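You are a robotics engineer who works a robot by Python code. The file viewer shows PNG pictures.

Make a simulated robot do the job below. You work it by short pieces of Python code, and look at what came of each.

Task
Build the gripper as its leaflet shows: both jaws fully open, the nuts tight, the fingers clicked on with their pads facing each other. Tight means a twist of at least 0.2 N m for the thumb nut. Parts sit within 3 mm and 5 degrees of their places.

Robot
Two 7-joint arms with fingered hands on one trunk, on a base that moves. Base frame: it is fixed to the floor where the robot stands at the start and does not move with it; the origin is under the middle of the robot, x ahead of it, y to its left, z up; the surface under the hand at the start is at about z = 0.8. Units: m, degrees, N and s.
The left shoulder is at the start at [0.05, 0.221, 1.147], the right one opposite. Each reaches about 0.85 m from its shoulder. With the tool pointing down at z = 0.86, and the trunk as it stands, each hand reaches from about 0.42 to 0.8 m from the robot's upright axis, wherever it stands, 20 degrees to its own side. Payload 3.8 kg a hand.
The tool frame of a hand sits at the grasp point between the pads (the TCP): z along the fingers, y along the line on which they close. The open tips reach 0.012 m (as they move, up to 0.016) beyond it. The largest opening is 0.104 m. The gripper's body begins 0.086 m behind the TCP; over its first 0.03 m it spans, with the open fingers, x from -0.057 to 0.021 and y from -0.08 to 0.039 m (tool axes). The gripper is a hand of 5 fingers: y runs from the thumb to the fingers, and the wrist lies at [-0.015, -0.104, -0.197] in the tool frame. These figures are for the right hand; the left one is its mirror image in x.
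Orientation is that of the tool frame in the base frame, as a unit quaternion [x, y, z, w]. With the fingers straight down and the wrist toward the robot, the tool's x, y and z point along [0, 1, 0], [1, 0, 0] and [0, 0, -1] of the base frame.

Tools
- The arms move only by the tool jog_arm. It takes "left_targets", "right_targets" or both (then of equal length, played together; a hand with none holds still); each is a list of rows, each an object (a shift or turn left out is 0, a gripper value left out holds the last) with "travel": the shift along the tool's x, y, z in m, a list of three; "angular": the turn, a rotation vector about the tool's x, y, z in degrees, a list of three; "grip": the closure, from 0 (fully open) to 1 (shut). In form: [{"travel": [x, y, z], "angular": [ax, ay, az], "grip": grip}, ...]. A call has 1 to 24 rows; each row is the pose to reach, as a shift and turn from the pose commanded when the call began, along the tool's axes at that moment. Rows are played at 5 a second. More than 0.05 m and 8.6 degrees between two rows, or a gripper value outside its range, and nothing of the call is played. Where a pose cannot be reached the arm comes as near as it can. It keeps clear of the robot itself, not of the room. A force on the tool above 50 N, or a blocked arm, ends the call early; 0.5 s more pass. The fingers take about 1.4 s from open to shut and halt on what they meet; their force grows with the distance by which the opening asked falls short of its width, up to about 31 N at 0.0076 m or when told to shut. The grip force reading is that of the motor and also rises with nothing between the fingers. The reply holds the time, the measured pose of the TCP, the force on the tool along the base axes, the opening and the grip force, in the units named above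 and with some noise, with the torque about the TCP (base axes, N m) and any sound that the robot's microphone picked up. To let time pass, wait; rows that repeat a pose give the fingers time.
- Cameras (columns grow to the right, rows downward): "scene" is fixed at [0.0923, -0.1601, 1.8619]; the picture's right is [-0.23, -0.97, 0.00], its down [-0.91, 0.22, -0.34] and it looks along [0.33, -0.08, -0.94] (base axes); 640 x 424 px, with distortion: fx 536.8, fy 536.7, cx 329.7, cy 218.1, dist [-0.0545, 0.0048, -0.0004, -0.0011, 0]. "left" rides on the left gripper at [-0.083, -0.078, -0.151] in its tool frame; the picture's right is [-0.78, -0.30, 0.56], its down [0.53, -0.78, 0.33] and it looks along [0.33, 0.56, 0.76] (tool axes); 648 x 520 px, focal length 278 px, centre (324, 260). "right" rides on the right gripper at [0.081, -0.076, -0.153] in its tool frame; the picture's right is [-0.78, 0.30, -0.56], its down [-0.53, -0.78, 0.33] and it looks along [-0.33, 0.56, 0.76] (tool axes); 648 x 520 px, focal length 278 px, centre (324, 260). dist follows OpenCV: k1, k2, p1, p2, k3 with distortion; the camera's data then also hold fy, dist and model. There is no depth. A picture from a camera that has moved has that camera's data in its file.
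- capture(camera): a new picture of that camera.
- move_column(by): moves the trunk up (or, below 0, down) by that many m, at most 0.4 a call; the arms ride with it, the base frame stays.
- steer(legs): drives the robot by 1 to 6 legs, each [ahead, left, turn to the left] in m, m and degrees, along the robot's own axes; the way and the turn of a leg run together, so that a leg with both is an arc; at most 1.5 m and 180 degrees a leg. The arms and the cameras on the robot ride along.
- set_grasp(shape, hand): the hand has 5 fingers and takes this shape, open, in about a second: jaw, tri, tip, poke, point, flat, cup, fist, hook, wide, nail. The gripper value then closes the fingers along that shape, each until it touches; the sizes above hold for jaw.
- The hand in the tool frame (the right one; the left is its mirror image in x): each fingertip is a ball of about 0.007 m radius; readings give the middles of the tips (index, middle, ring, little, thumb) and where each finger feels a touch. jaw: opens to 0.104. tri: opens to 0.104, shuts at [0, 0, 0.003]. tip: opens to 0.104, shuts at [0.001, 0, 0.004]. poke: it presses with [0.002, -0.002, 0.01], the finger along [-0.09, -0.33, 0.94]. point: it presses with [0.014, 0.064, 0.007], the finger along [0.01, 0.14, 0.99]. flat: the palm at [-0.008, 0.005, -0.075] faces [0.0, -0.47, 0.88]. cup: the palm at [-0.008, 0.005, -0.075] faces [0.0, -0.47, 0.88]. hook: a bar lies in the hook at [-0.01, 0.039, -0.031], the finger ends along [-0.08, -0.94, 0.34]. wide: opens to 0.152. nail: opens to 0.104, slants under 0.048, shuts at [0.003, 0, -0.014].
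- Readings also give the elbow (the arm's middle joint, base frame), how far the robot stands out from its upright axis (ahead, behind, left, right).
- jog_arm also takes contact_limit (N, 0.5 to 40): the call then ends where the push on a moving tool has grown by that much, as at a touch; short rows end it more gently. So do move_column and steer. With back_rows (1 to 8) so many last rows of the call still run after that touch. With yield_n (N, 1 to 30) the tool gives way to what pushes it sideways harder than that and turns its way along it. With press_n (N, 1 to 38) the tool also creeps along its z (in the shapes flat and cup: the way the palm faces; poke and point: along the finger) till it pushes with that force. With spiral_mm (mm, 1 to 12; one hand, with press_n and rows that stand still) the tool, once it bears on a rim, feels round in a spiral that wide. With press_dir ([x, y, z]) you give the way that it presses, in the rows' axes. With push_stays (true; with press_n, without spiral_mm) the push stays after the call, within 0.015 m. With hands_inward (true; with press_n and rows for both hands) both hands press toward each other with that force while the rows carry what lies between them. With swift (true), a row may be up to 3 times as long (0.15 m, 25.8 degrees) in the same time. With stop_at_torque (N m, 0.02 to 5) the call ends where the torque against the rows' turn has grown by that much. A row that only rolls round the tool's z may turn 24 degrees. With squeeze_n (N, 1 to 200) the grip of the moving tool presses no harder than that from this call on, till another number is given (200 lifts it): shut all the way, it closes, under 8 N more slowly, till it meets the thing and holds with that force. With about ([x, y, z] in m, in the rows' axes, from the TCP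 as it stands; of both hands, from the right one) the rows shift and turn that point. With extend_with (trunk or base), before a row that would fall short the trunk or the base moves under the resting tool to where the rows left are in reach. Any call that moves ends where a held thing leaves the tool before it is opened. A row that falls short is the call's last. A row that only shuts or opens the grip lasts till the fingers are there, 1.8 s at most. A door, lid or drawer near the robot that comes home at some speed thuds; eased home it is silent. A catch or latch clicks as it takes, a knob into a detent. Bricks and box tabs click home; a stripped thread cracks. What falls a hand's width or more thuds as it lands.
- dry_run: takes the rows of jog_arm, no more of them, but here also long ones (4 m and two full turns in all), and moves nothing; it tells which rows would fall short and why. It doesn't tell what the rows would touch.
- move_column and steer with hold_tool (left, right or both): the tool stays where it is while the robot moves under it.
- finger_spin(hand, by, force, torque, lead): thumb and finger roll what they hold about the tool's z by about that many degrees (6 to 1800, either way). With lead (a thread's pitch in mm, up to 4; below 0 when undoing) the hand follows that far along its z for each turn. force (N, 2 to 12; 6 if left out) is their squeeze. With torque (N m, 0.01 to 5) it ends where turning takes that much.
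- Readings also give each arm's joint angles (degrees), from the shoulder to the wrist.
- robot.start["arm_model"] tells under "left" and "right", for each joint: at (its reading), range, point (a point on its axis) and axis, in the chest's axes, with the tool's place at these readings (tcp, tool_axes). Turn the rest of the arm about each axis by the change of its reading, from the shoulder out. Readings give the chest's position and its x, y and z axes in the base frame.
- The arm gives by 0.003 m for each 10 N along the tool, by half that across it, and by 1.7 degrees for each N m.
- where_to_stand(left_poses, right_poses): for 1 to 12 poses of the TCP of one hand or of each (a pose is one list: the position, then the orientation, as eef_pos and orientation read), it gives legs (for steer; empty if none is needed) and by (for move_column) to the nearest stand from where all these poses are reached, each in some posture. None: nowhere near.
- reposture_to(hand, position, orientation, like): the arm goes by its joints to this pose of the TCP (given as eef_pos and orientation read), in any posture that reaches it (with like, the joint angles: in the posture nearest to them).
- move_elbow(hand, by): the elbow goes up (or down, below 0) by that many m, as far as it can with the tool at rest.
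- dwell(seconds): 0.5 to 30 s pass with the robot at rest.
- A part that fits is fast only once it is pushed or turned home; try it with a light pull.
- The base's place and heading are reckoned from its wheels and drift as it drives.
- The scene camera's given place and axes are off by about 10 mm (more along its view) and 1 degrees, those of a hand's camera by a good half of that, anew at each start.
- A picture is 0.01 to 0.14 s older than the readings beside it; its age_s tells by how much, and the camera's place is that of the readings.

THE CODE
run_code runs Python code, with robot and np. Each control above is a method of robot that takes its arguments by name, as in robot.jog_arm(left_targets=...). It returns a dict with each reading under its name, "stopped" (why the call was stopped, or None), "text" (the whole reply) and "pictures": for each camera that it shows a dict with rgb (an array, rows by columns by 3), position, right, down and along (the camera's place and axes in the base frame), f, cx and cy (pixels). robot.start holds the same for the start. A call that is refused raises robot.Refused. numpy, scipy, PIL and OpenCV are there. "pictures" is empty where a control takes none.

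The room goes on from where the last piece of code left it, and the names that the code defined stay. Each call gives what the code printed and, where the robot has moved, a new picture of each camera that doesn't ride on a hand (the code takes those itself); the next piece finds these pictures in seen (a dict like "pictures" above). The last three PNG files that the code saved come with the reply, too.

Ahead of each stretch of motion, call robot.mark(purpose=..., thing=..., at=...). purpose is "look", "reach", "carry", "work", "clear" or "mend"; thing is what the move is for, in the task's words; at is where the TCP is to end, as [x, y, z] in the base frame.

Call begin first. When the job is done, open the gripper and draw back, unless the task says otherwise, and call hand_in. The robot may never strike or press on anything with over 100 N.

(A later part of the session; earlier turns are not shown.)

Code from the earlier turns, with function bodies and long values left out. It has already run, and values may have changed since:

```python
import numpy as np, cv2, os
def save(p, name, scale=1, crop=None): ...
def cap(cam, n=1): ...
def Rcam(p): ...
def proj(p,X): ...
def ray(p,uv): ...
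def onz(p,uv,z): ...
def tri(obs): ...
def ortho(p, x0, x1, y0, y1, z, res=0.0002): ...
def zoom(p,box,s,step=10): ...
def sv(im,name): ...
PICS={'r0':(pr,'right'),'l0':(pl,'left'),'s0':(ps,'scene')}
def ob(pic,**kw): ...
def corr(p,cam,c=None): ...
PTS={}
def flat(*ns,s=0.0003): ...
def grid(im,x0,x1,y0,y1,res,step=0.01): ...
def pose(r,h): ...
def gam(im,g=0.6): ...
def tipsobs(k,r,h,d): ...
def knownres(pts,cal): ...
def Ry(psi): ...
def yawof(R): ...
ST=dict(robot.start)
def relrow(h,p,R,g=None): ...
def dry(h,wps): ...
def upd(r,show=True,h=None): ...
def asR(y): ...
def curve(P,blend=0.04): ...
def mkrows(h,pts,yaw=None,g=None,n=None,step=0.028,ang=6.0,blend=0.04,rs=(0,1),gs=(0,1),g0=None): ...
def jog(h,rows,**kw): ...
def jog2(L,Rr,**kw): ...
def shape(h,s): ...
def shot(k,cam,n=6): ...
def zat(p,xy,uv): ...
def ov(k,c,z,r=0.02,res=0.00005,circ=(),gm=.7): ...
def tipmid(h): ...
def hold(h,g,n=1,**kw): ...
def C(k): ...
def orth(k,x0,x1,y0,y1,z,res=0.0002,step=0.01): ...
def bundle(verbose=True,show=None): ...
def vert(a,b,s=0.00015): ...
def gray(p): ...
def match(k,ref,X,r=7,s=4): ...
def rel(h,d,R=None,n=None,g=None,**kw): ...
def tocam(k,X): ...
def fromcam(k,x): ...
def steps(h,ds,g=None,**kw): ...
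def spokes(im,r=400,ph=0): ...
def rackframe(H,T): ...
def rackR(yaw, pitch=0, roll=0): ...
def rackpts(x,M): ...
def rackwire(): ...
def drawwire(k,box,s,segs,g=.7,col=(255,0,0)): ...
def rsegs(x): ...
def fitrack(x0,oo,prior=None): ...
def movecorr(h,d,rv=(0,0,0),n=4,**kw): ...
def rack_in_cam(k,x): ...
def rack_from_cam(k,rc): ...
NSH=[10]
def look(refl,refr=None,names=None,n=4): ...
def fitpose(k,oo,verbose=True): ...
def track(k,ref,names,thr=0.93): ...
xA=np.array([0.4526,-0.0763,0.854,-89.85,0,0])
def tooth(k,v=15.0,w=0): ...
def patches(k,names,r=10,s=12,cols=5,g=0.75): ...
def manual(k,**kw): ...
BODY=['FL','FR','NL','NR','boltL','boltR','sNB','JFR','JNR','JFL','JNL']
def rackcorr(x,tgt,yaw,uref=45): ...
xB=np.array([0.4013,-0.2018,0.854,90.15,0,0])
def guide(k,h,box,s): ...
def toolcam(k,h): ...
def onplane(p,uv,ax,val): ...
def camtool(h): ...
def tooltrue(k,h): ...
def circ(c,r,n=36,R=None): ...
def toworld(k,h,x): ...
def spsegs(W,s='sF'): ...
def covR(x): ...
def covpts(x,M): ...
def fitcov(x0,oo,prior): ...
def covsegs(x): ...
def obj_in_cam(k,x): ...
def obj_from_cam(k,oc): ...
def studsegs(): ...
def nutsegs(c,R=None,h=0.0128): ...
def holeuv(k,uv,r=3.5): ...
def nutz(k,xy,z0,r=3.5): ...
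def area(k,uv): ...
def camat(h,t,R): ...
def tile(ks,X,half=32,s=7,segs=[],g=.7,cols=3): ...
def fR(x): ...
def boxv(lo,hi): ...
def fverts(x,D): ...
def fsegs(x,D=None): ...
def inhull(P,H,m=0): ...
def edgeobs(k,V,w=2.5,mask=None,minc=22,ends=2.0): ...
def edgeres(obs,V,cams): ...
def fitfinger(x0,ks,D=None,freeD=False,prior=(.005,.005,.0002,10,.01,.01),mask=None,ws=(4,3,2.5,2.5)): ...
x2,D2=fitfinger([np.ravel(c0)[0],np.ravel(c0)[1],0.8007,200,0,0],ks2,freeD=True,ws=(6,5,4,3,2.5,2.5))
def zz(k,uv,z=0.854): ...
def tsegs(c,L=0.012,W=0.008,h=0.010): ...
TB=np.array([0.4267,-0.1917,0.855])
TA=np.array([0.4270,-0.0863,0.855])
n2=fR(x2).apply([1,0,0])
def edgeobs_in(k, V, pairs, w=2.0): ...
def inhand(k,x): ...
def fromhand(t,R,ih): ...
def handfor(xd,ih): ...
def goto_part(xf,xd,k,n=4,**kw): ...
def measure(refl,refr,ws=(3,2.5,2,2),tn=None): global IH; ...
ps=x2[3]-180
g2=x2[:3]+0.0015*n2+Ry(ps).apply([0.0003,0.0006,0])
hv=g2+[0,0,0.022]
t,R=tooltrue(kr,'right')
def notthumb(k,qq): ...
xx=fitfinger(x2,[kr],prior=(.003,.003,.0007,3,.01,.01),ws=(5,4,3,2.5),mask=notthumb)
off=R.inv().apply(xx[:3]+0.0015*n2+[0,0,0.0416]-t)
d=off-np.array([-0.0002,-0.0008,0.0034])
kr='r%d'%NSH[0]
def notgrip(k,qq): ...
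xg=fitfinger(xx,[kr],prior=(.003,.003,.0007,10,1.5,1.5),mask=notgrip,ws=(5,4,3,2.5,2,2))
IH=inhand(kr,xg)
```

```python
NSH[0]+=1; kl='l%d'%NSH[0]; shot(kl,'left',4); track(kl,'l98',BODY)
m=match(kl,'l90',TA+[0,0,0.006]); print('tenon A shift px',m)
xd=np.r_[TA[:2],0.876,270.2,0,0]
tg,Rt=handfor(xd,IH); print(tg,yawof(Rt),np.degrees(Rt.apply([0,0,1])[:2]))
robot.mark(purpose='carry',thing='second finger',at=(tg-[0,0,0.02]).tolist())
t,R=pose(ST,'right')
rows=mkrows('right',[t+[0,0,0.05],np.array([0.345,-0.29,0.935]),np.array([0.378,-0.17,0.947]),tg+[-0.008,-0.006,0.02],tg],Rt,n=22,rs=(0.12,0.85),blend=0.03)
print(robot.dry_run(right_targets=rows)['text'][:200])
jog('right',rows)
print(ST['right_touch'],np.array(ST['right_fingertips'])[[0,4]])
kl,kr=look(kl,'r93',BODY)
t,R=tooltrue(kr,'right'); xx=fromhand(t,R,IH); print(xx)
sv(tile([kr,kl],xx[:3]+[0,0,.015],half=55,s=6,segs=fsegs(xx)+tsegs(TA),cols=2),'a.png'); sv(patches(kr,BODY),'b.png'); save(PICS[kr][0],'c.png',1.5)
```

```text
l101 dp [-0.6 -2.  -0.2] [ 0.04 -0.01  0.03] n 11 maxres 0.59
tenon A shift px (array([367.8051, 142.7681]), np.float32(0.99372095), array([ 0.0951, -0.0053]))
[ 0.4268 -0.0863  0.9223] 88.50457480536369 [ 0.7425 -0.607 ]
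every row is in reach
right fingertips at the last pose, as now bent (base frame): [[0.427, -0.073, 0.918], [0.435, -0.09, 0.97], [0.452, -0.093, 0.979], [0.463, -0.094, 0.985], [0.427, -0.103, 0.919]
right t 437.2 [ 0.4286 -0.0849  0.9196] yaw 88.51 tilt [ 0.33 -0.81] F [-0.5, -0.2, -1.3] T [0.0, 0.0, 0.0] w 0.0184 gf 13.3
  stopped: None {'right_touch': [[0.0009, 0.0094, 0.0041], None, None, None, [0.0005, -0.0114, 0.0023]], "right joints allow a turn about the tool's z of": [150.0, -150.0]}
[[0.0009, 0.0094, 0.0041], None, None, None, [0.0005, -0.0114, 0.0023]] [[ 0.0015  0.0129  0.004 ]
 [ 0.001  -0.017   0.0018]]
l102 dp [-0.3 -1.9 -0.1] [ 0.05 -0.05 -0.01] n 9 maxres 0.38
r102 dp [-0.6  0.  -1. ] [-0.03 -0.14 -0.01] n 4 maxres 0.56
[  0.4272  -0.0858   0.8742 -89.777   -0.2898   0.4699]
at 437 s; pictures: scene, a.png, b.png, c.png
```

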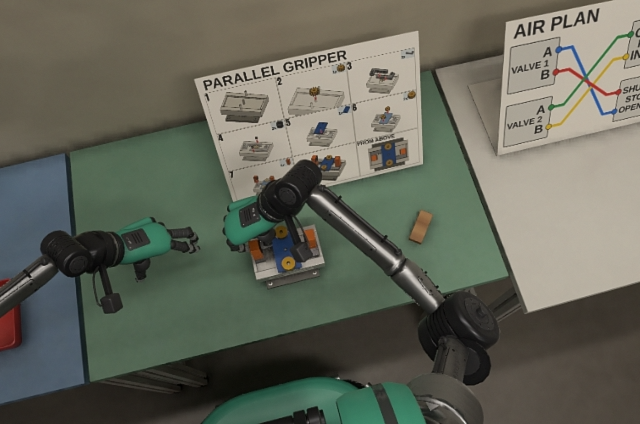

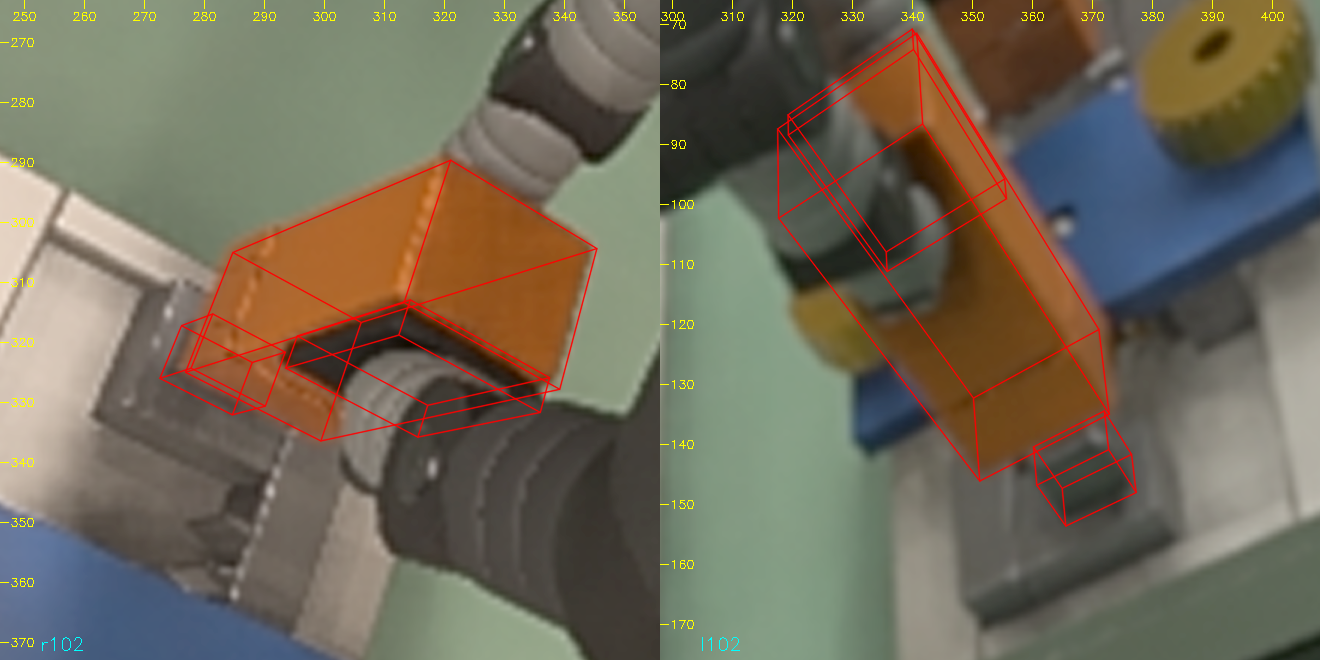

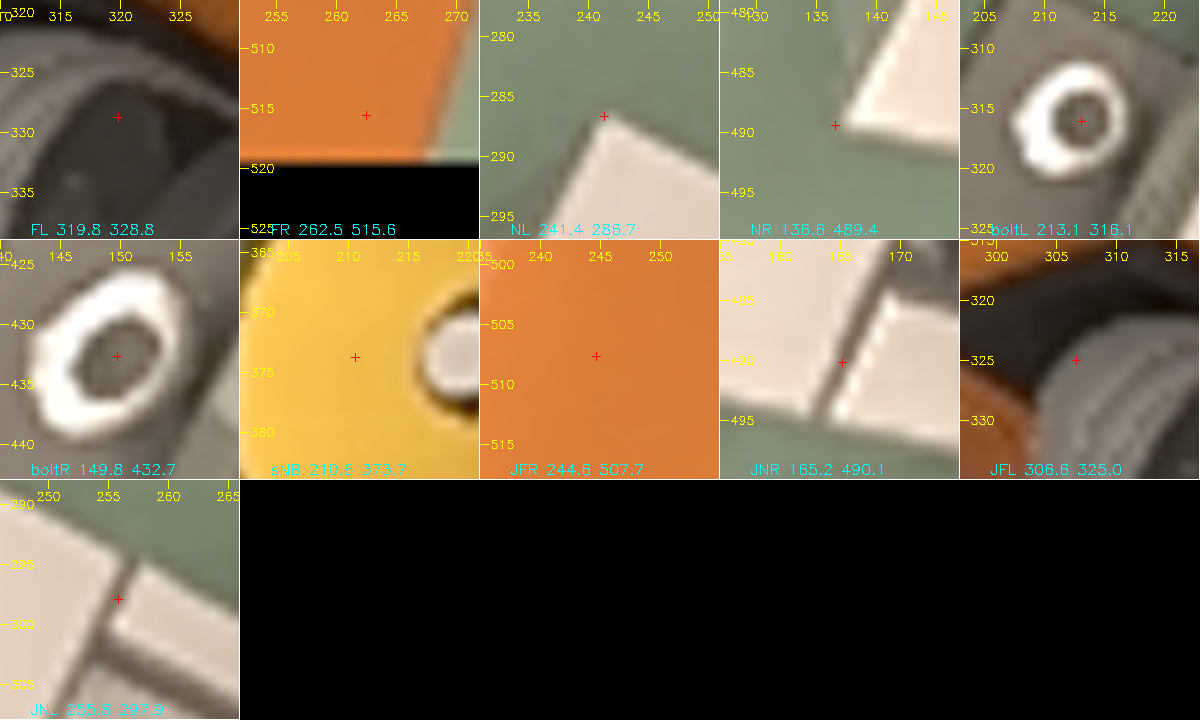

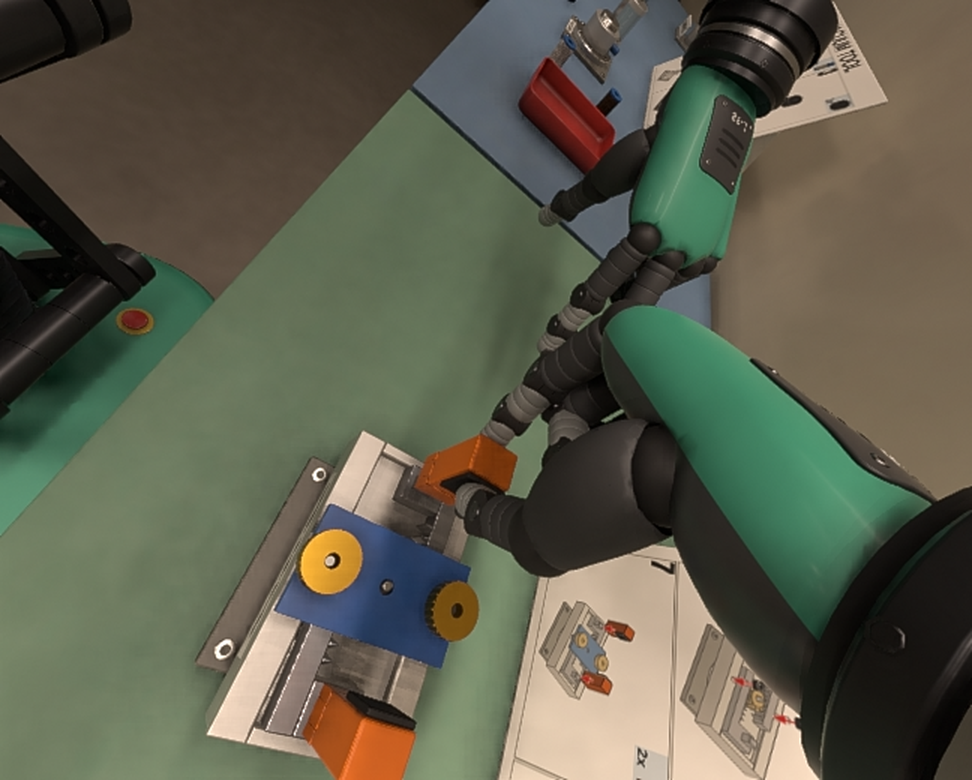

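```python
def notgrip(k,qq):
    if PICS[k][1]=='right':
        if 298<qq[0]<345 and qq[1]>326: return False   # thumb
    else:
        if qq[0]<338 and qq[1]<(124 if k=='l102' else 140): return False
    return True
xf=fitfinger(xx,[kr,kl],prior=(.002,.002,.001,6,2,2),mask=notgrip,ws=(3,2.5,2,2)); IH=inhand(kr,xf); print(IH[0])
sv(tile([kr,kl],xf[:3]+[0,0,.015],half=50,s=7,segs=fsegs(xf)+tsegs(TA),cols=2),'b.png')
assert np.linalg.norm(xf[:2]-TA[:2])<0.003 and abs(xf[3]+89.8)<6
goto_part(xf,np.r_[TA[:2],0.868,-89.8,0,0],kr,n=3)
print(np.array(ST['right_fingertips'])[[0,4]])
kl,kr,xf=measure(kl,kr,tn=TA)
```

```text
fit [  0.4262  -0.0861   0.8744 -91.7752  -1.1071   0.9447]  {'r102': (83, 0.13), 'l102': (55, 0.17)}
[0.0014 0.0001 0.0461]
d [ 0.     -0.0011 -0.0064] [ 1.12 -0.93  1.98]
right t 438.1 [ 0.4295 -0.0885  0.9125] yaw 90.47 tilt [1.37 0.81] F [0.0, -0.5, 0.1] T [0.02, 0.02, -0.02] w 0.0184 gf 13.7
  stopped: None {'right_touch': [[0.0007, 0.0088, 0.0048], None, None, None, [0.001, -0.0115, 0.0024]], "right joints allow a turn about the tool's z of": [150.0, -140.0]}
[[ 0.0015  0.0129  0.004 ]
 [ 0.001  -0.017   0.0018]]
l103 dp [-0.4 -1.9 -0.3] [ 0.04 -0.03 -0.02] n 9 maxres 0.15
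r103 dp [-0.4 -0.5 -1.4] [ 0.   -0.03  0.04] n 6 maxres 0.11
fit [  0.4272  -0.0878   0.8672 -90.15     0.3613   0.0205]  {'r103': (83, 0.17), 'l103': (54, 0.19)}
in hand [0.0015 0.0002 0.0462]
at 438 s; pictures: scene, b.png, a.png
```

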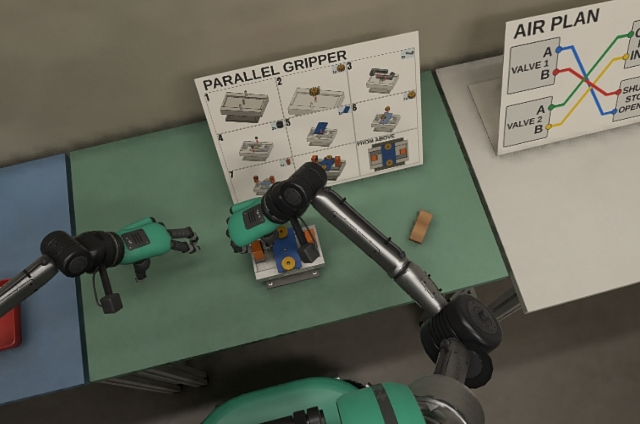

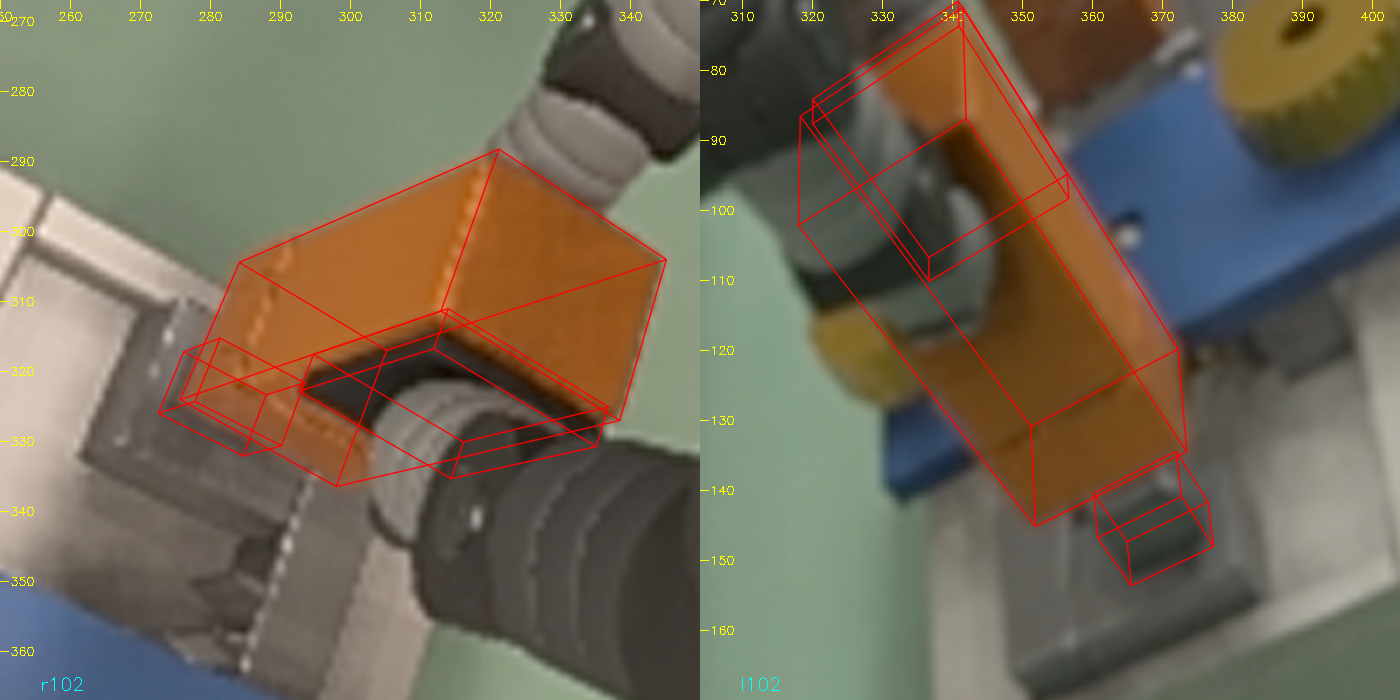

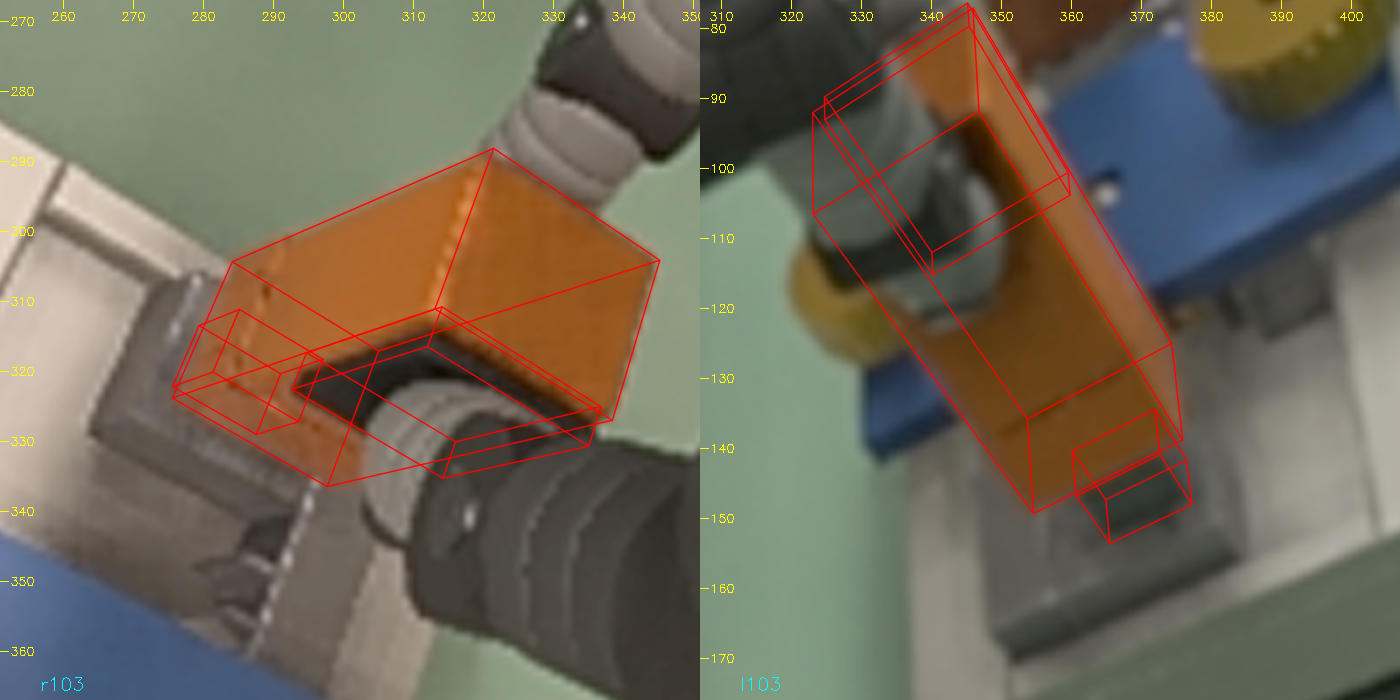

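```python
d=np.array([-0.0002,0.0015,0])
steps('right',[d+[0,0,-z] for z in(0.0003,0.0018,0.004,0.006,0.008,0.010,0.0117,0.0132)],contact_limit=5)
print(np.array(ST['right_fingertips'])[[0,4]],ST['right_touch'])
kl,kr,xf=measure(kl,kr,tn=TA)
```

```text
right t 440.0 [ 0.4282 -0.0862  0.9013] yaw 90.47 tilt [1.37 0.69] F [0.1, -0.9, 2.1] T [-0.05, 0.01, 0.01] w 0.0174 gf 14.1
  stopped: None {'right_touch': [[0.0015, 0.01, 0.004], None, None, None, [0.0019, -0.0116, 0.0033]], "right joints allow a turn about the tool's z of": [160.0, -140.0]}
[[ 0.0002  0.0138  0.0035]
 [ 0.0017 -0.0163  0.0017]] [[0.0015, 0.01, 0.004], None, None, None, [0.0019, -0.0116, 0.0033]]
l104 dp [-0.5 -1.9 -0.2] [ 0.05 -0.03  0.  ] n 9 maxres 0.18
r104 dp [ 0.2 -0.1 -1.4] [ 0.02 -0.03 -0.03] n 6 maxres 0.11
fit [  0.4267  -0.0863   0.8559 -93.6041  -1.2064  -0.5194]  {'r104': (83, 0.13), 'l104': (57, 0.19)}
in hand [ 0.0012 -0.0004  0.046 ]
at 440 s; pictures: scene, a.png
```

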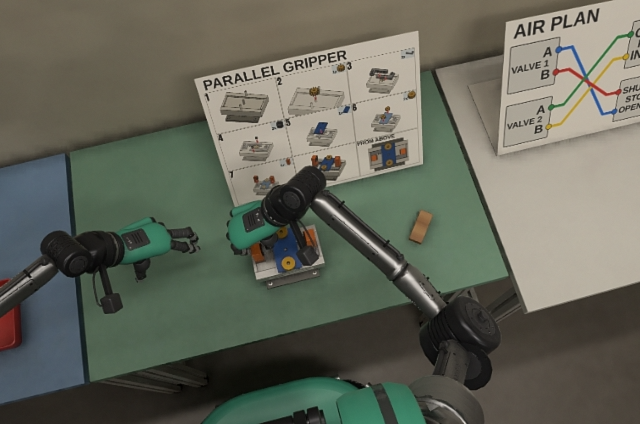

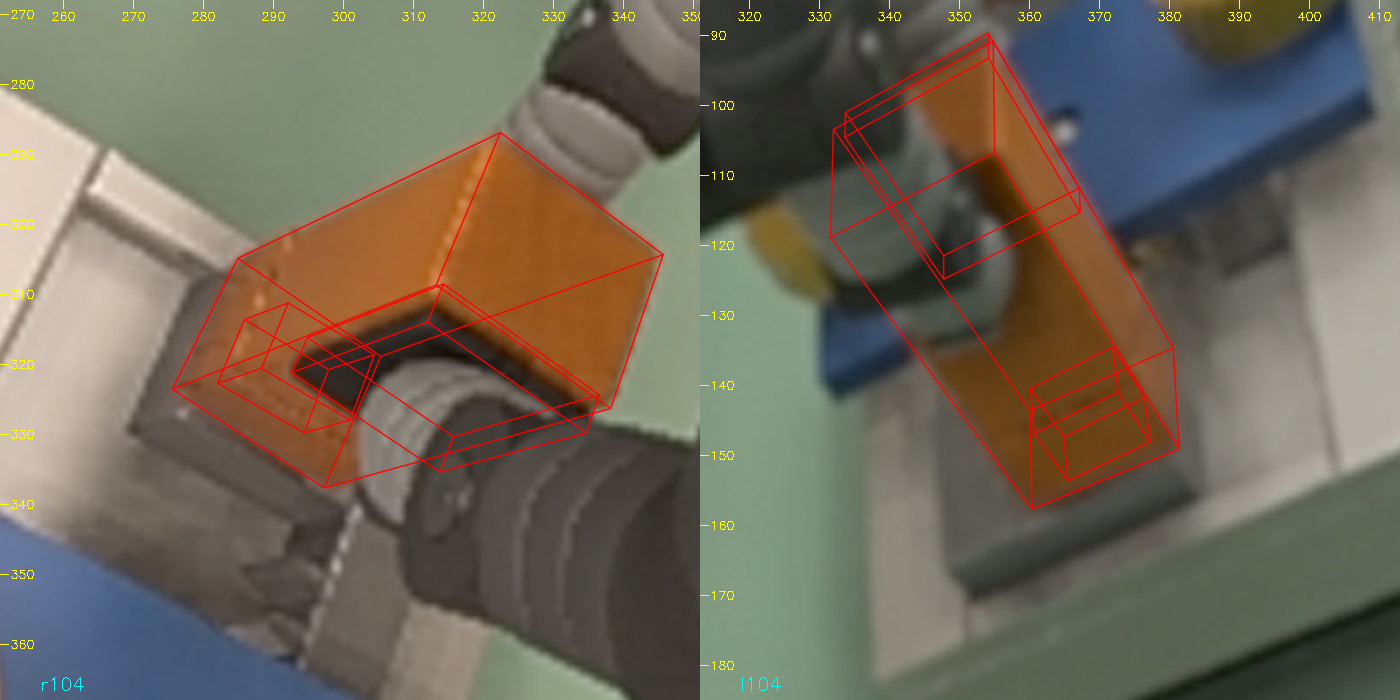

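```python
robot.mark(purpose='work',thing='second finger',at=[0.428,-0.0862,0.899])
t,R=pose(ST,'right'); ax=R.inv().apply([0,0,1.])
zs=(0.0002,0.0006,0.0012,0.002,0.003,0.004,0.005,0.006,0.007); an=(1.5,3,4,4,4,4,4,4,4)
rows=[{'travel':R.inv().apply([0,0,-z]).tolist(),'angular':(ax*a).tolist(),'grip':1.0} for z,a in zip(zs,an)]
r=jog('right',rows,contact_limit=13,squeeze_n=22)
print(np.array(ST['right_fingertips'])[[0,4]],ST['right_touch'],r.get('heard'))
kl,kr,xf=measure(kl,kr,tn=TA)
```

```text
right t 442.1 [ 0.4279 -0.0852  0.9003] yaw 94.36 tilt [1.81 0.53] F [1.9, -2.7, 12.0] T [-0.04, 0.03, -0.1] w 0.0154 gf 22.1
  stopped: None {'right_touch': [[0.0021, 0.0095, 0.0042], None, None, None, [0.002, -0.0103, 0.0016]], "right joints allow a turn about the tool's z of": [160.0, -140.0], 'heard': 'snap'}
[[ 0.0018  0.0132  0.0037]
 [ 0.0017 -0.0163  0.0017]] [[0.0021, 0.0095, 0.0042], None, None, None, [0.002, -0.0103, 0.0016]] snap
l105 dp [-0.4 -0.9  0.3] [ 0.03 -0.03  0.  ] n 9 maxres 0.15
r105 dp [-0.1  0.3 -2.1] [-0.03 -0.03  0.01] n 4 maxres 0.09
fit [  0.4263  -0.0865   0.855  -90.1184  -0.7388  -0.5798]  {'r105': (83, 0.09), 'l105': (59, 0.13)}
in hand [ 0.0022 -0.0004  0.0453]
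at 442 s; pictures: scene, a.png
```

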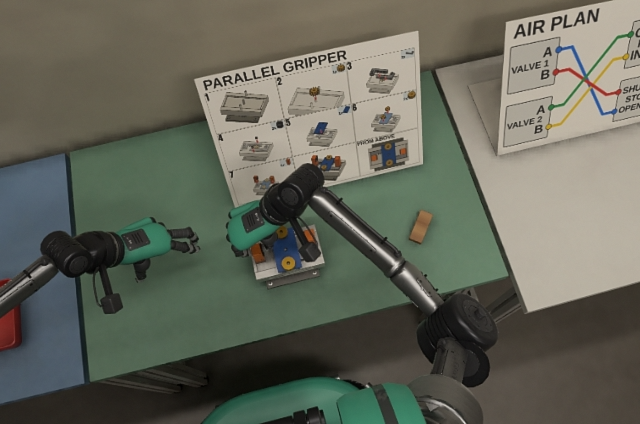

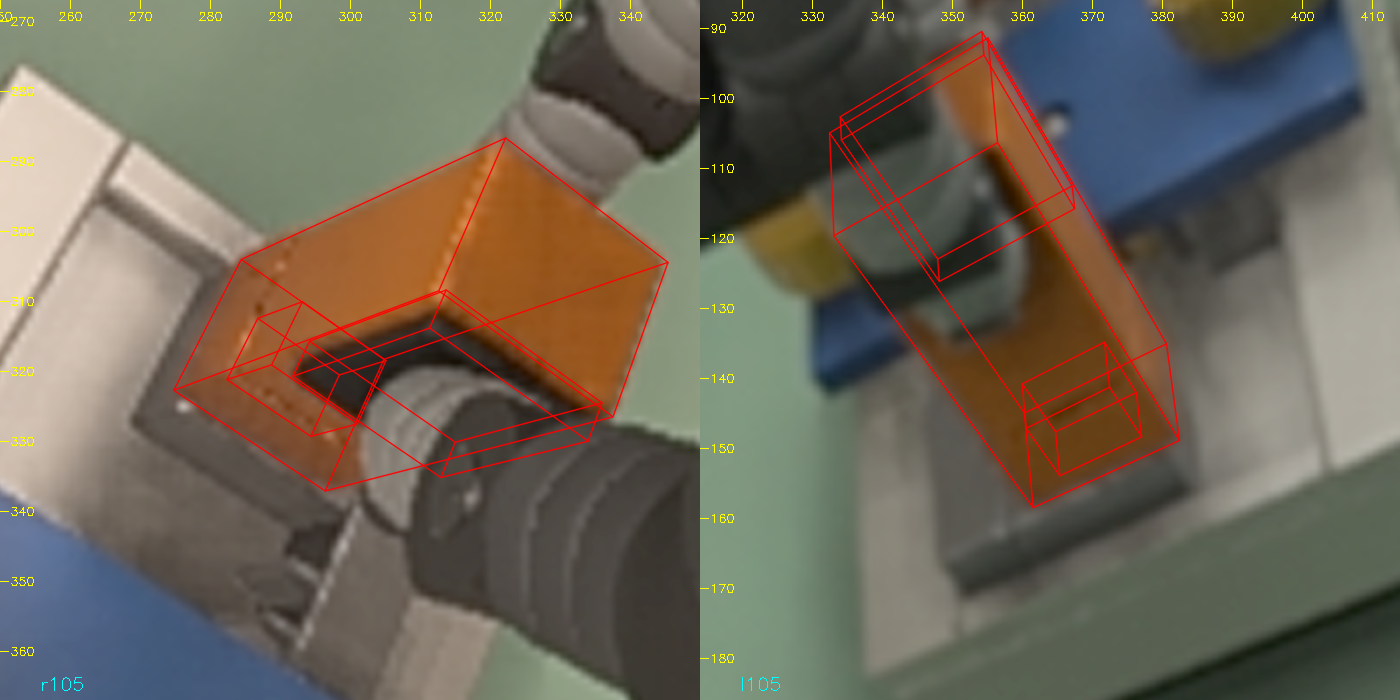

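```python
r=steps('right',[[0,0,z] for z in(0.0025,0.005,0.0075,0.0092,0.0092,0.0092)],g=1.0,squeeze_n=14)
print(np.array(ST['right_fingertips'])[[0,4]],ST['right_touch'],r.get('heard'),r.get('right_mean force'))
kl,kr,xf=measure(kl,kr,tn=TA)
save(PICS[kr][0],'b.png',2.0,crop=(100,260,400,520))
```

```text
right t 443.4 [ 0.4283 -0.0867  0.9027] yaw 94.47 tilt [1.36 0.4 ] F [0.0, -1.2, -3.0] T [-0.03, 0.04, -0.03] w 0.0163 gf 13.8
  stopped: None {'left_mean force': [0.47, -0.22, 0.09], 'right_mean force': [0.23, -0.55, -1.6], 'right_touch': [[0.0016, 0.0096, 0.0036], None, None, None, [0.0003, -0.0105, 0.002]], "right joints allow a turn about the tool's z of": [160.0, -140.0]}
[[-0.0006  0.0149  0.0041]
 [ 0.0011 -0.0164  0.0028]] [[0.0016, 0.0096, 0.0036], None, None, None, [0.0003, -0.0105, 0.002]] None [0.23, -0.55, -1.6]
l106 dp [-0.1 -0.4 -0.4] [ 0.05  0.01 -0.04] n 9 maxres 0.50
r106 dp [ 0.2  0.5 -1.3] [-0.09 -0.    0.02] n 7 maxres 0.56
fit [  0.4254  -0.0866   0.8561 -90.0264  -0.6487   1.4331]  {'r106': (84, 0.12), 'l106': (58, 0.13)}
in hand [ 0.0025 -0.      0.0461]
at 443 s; pictures: scene, a.png, b.png
```

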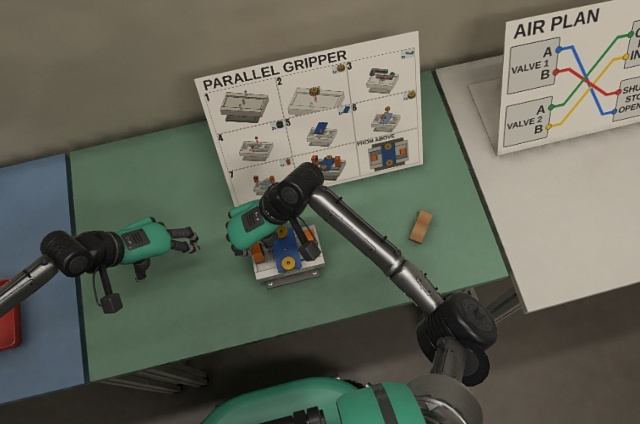

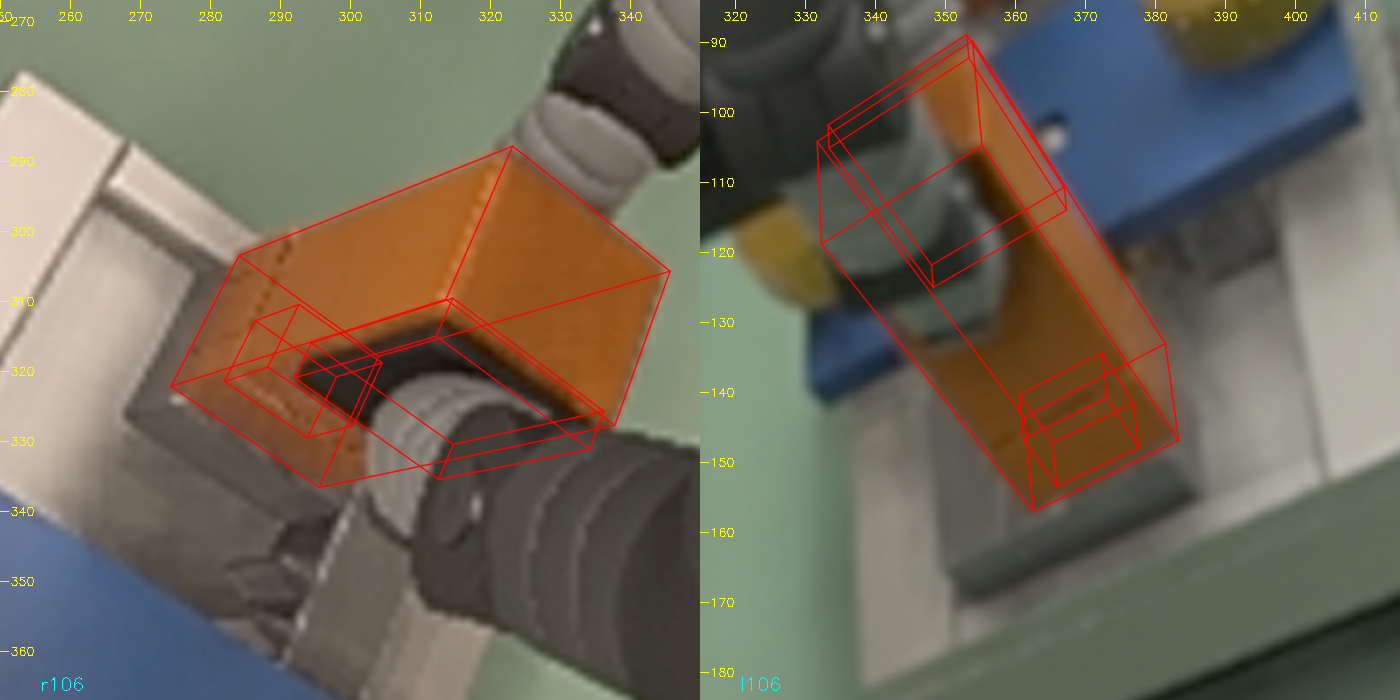

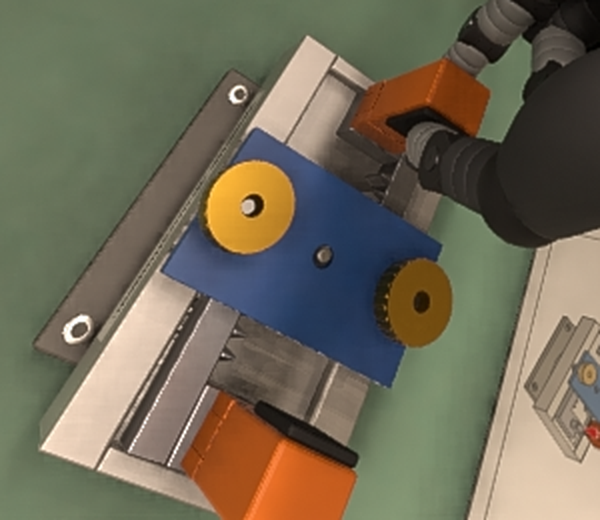

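```python
print(xA,xB)
bx=np.array((130,400,290,520))
sv(np.hstack([drawwire(kr,bx,4.2,[]),drawwire(kr,bx,4.2,rsegs(xB)+fsegs(np.r_[TB,90.2,0,0]))]),'a.png')
xB1=fitfinger(np.r_[TB,90.2,0,0],['l98','l101','r102','r103','r106'],prior=(.002,.002,.001,4,2,2),ws=(5,4,3,2.5))
sv(tile(['r102','r106','l101'],TB+[0,0,.02],half=70,s=3,segs=fsegs(xB1),cols=3),'b.png')
```

```text
[  0.4526  -0.0763   0.854  -89.85     0.       0.    ] [ 0.4013 -0.2018  0.854  90.15    0.      0.    ]
fit [ 0.4283 -0.1911  0.8551 88.9144 -0.4616  0.3028]  {'l98': (80, 0.15), 'l101': (80, 0.17), 'r102': (87, 0.15), 'r103': (106, 0.18), 'r106': (99, 0.2)}
at 443 s; pictures: a.png, b.png
```

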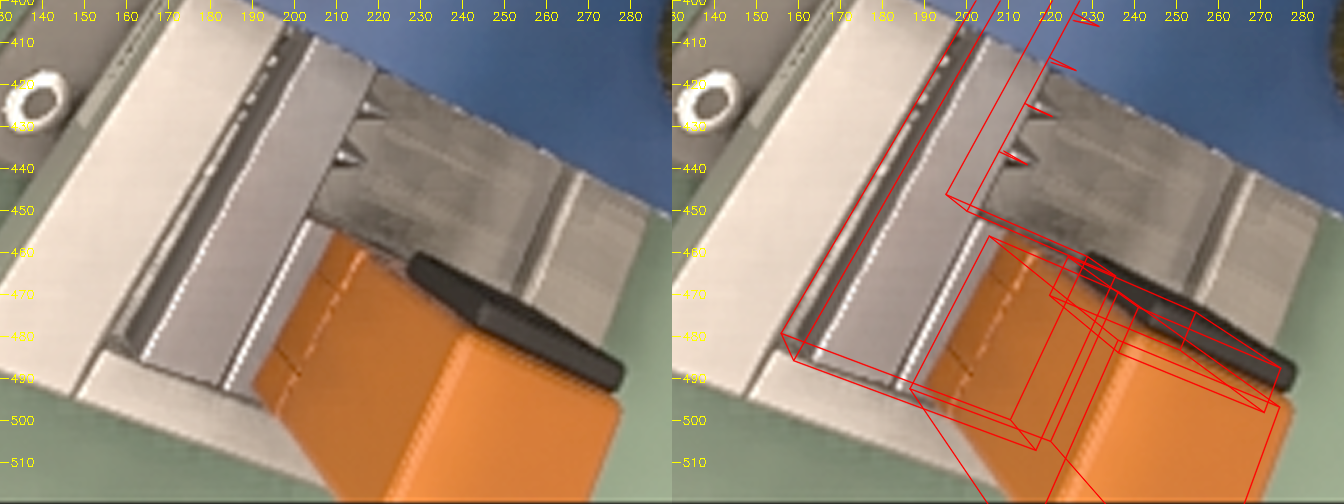

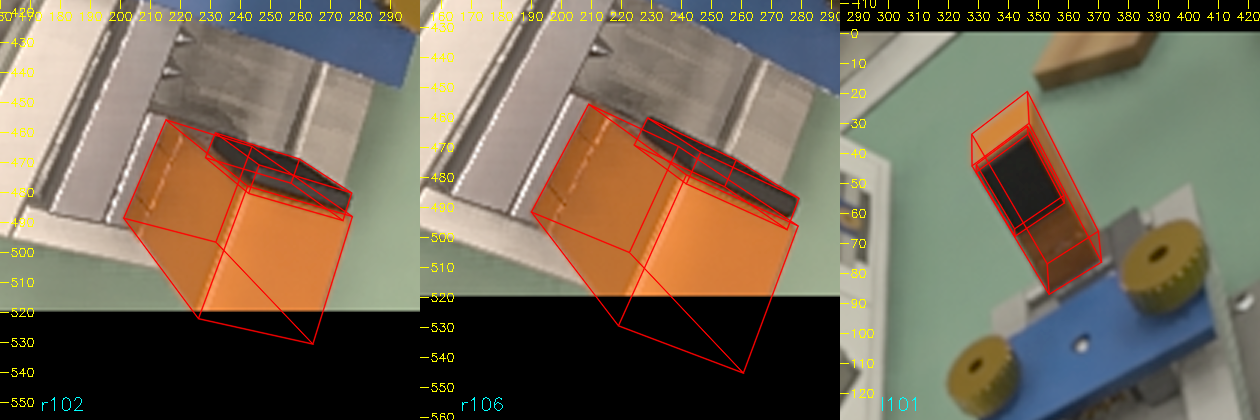

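```python
pk=np.array([0.42,-0.33,0.955])
robot.mark(purpose='clear',thing='second finger',at=pk.tolist())
steps('right',[[0,0,-0.0014],[0,0,-0.0014],[0,0,0.002]],g=[0.86,0.68,0.6])
t,R=pose(ST,'right')
rows=mkrows('right',[t+[0,0,0.058],np.array([0.422,-0.24,0.962]),pk],90,n=16,g=0.0,blend=0.025,gs=(0.25,0.9))
print(robot.dry_run(right_targets=rows)['text'][:120])
jog('right',rows)
kl,kr=look('l101','r90',BODY)
def nomask(k,qq): return True
yB=fitfinger(np.r_[TB,90.2,0,0],[kr,'r106','l101'],prior=(.002,.002,.001,4,2,2),ws=(4,3,2.5,2))
yA=fitfinger(np.r_[TA,-89.8,0,0],[kr,kl],prior=(.002,.002,.001,4,2,2),ws=(4,3,2.5,2))
print(nutz(kr,PTS['sFT'][:2],0.875,r=3.0),nutz(kr,PTS['sNT'][:2],0.875,r=3.2))
c0=np.array([0.4266,-0.139,0.87])
sv(tile([kr,kl],c0,half=85,s=4,cols=2),'a.png')
sv(tile([kr,kl],c0,half=85,s=4,segs=fsegs(yA)+fsegs(yB),cols=2),'b.png')
shot('sEnd','scene',3); save(PICS['sEnd'][0],'c.png',4,crop=(190,90,460,310))
```

```text
right t 445.3 [ 0.4278 -0.0872  0.9067] yaw 94.47 tilt [1.48 0.29] F [-0.6, -0.3, 0.4] T [0.0, 0.0, -0.01] w 0.0404 gf 0.0
  stopped: None {"right joints allow a turn about the tool's z of": [160.0, -140.0]}
every row is in reach
right fingertips at the last pose, as now bent (base frame): [[0.42, -0.301, 0.948], [0.429, -0.33
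right t 449.0 [ 0.4198 -0.329   0.9525] yaw 90.12 tilt [0.23 0.23] F [-0.3, -0.1, 0.4] T [-0.02, -0.02, -0.01] w 0.0965 gf 0.0
  stopped: None {"right joints allow a turn about the tool's z of": [160.0, -110.0]}
l107 dp [-0.1 -0.5 -0.5] [ 0.06  0.01 -0.01] n 10 maxres 0.52
r107 dp [-0.5 -0.  -0.1] [ 0.01 -0.02  0.  ] n 4 maxres 0.25
fit [ 0.4282 -0.1908  0.8552 89.0226 -0.2185  0.2583]  {'r107': (48, 0.2), 'r106': (101, 0.22), 'l101': (79, 0.17)}
fit [  0.4248  -0.0869   0.8552 -89.0002   0.089    0.5072]  {'r107': (51, 0.12), 'l107': (70, 0.1)}
(np.float64(0.8742), np.float64(0.14), array([357.61, 207.72])) (np.float64(0.8745), np.float64(0.07), array([318.13, 175.69]))
at 452 s; pictures: scene, a.png, b.png, c.png
```

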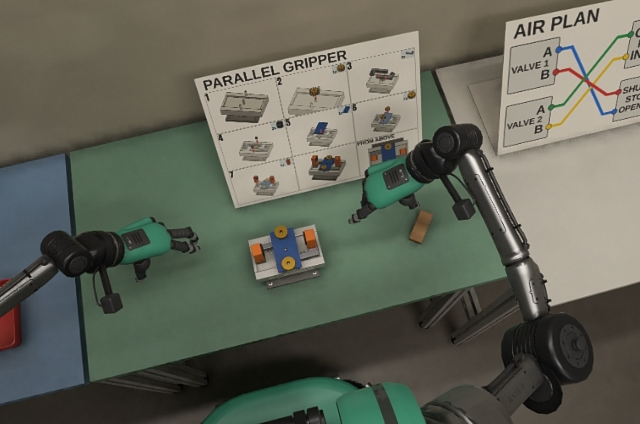

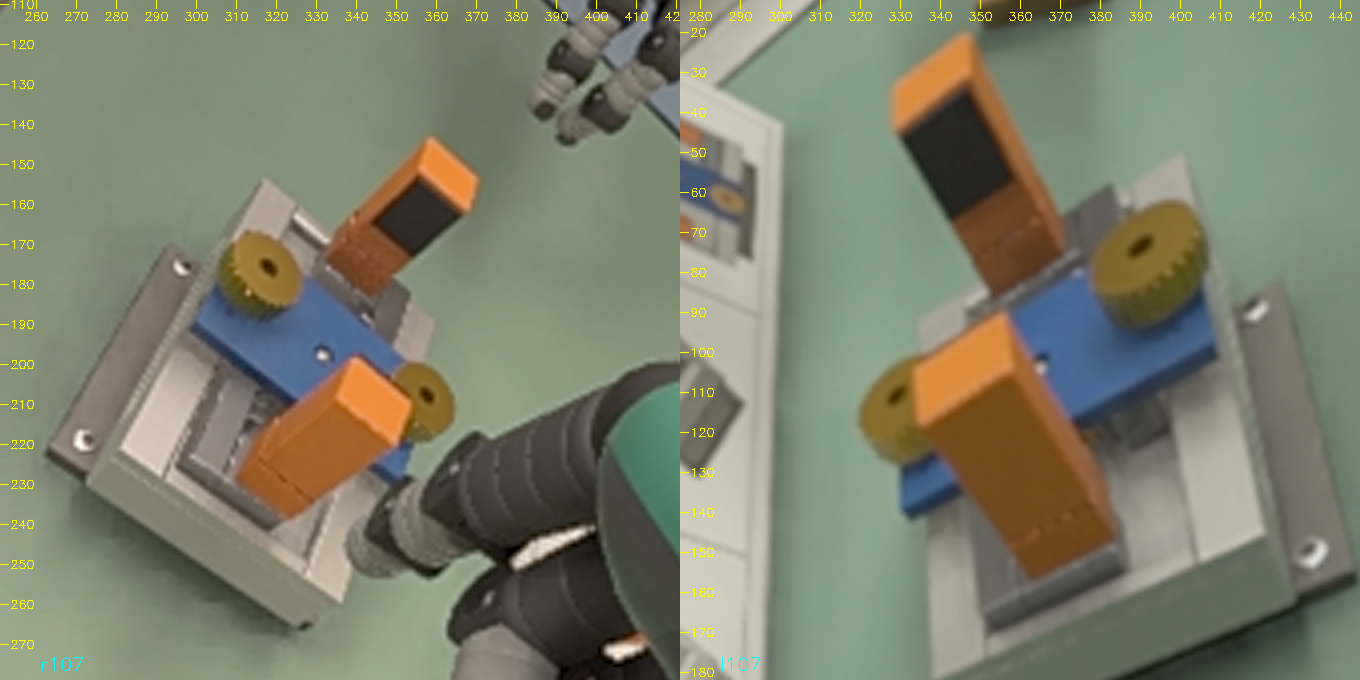

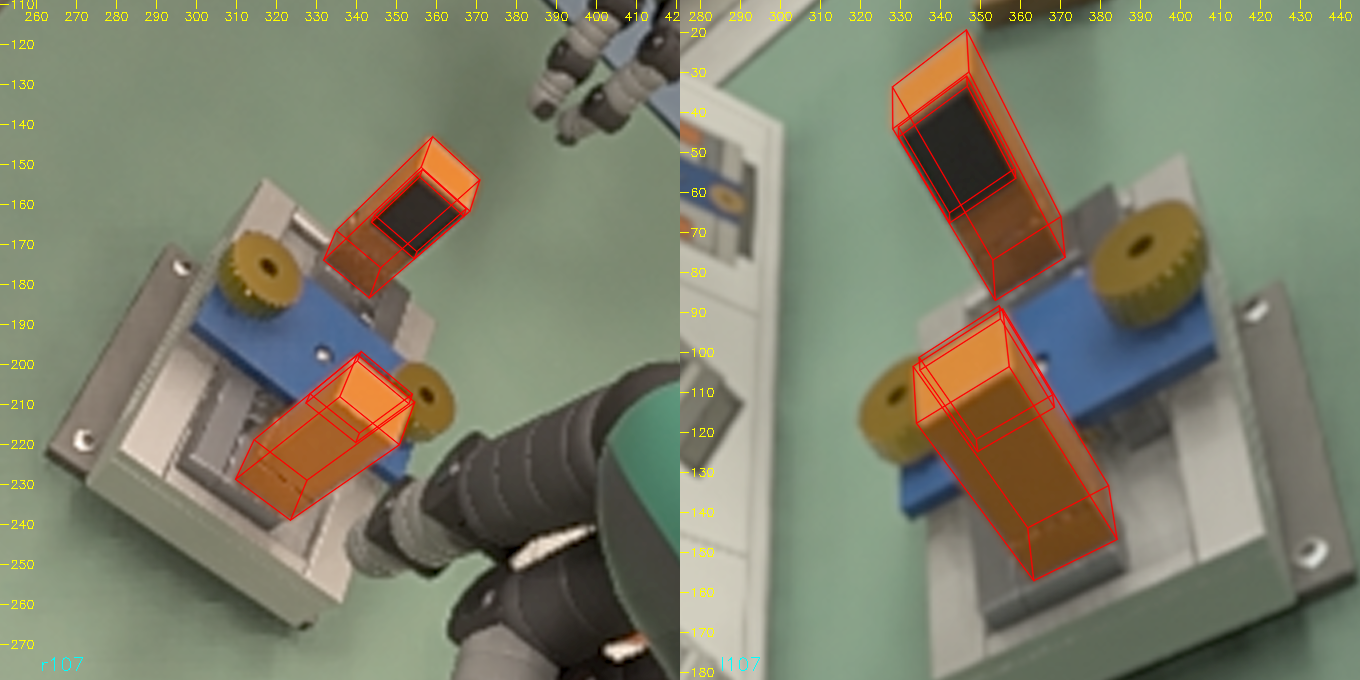

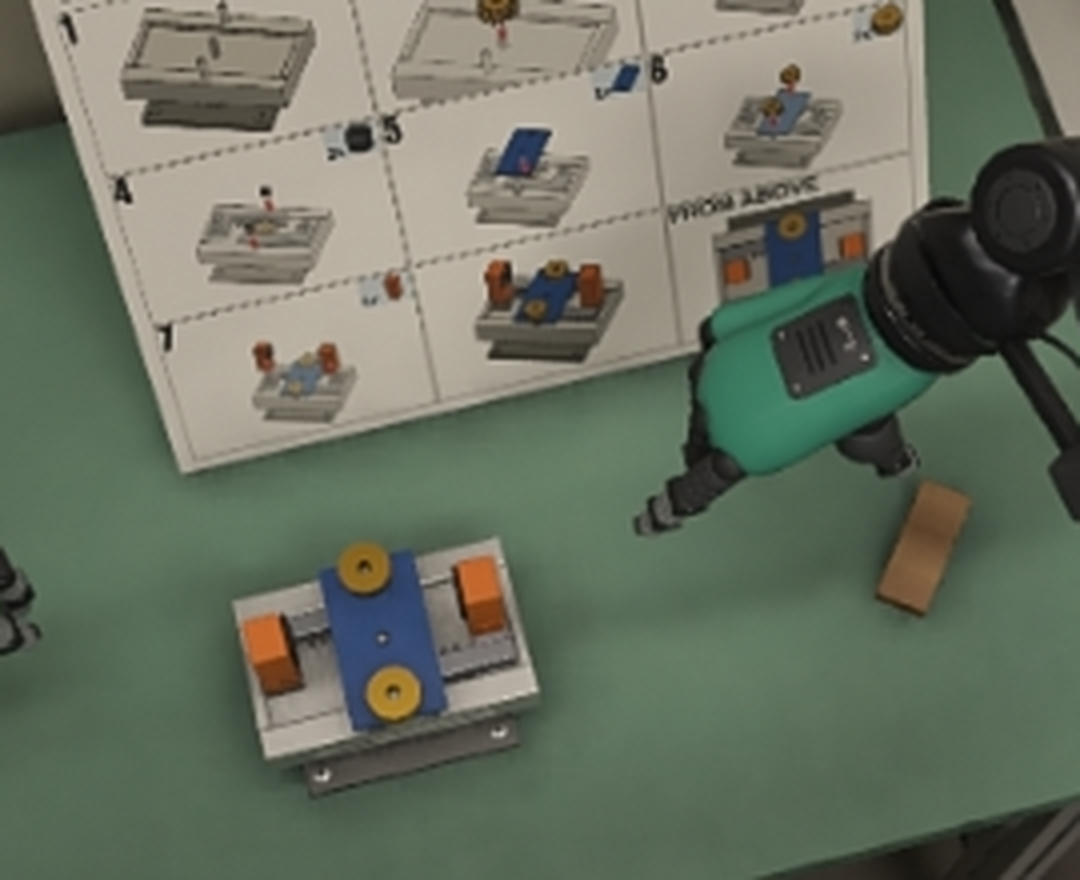

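Request:
hand_in()

```text
Handed in.
```

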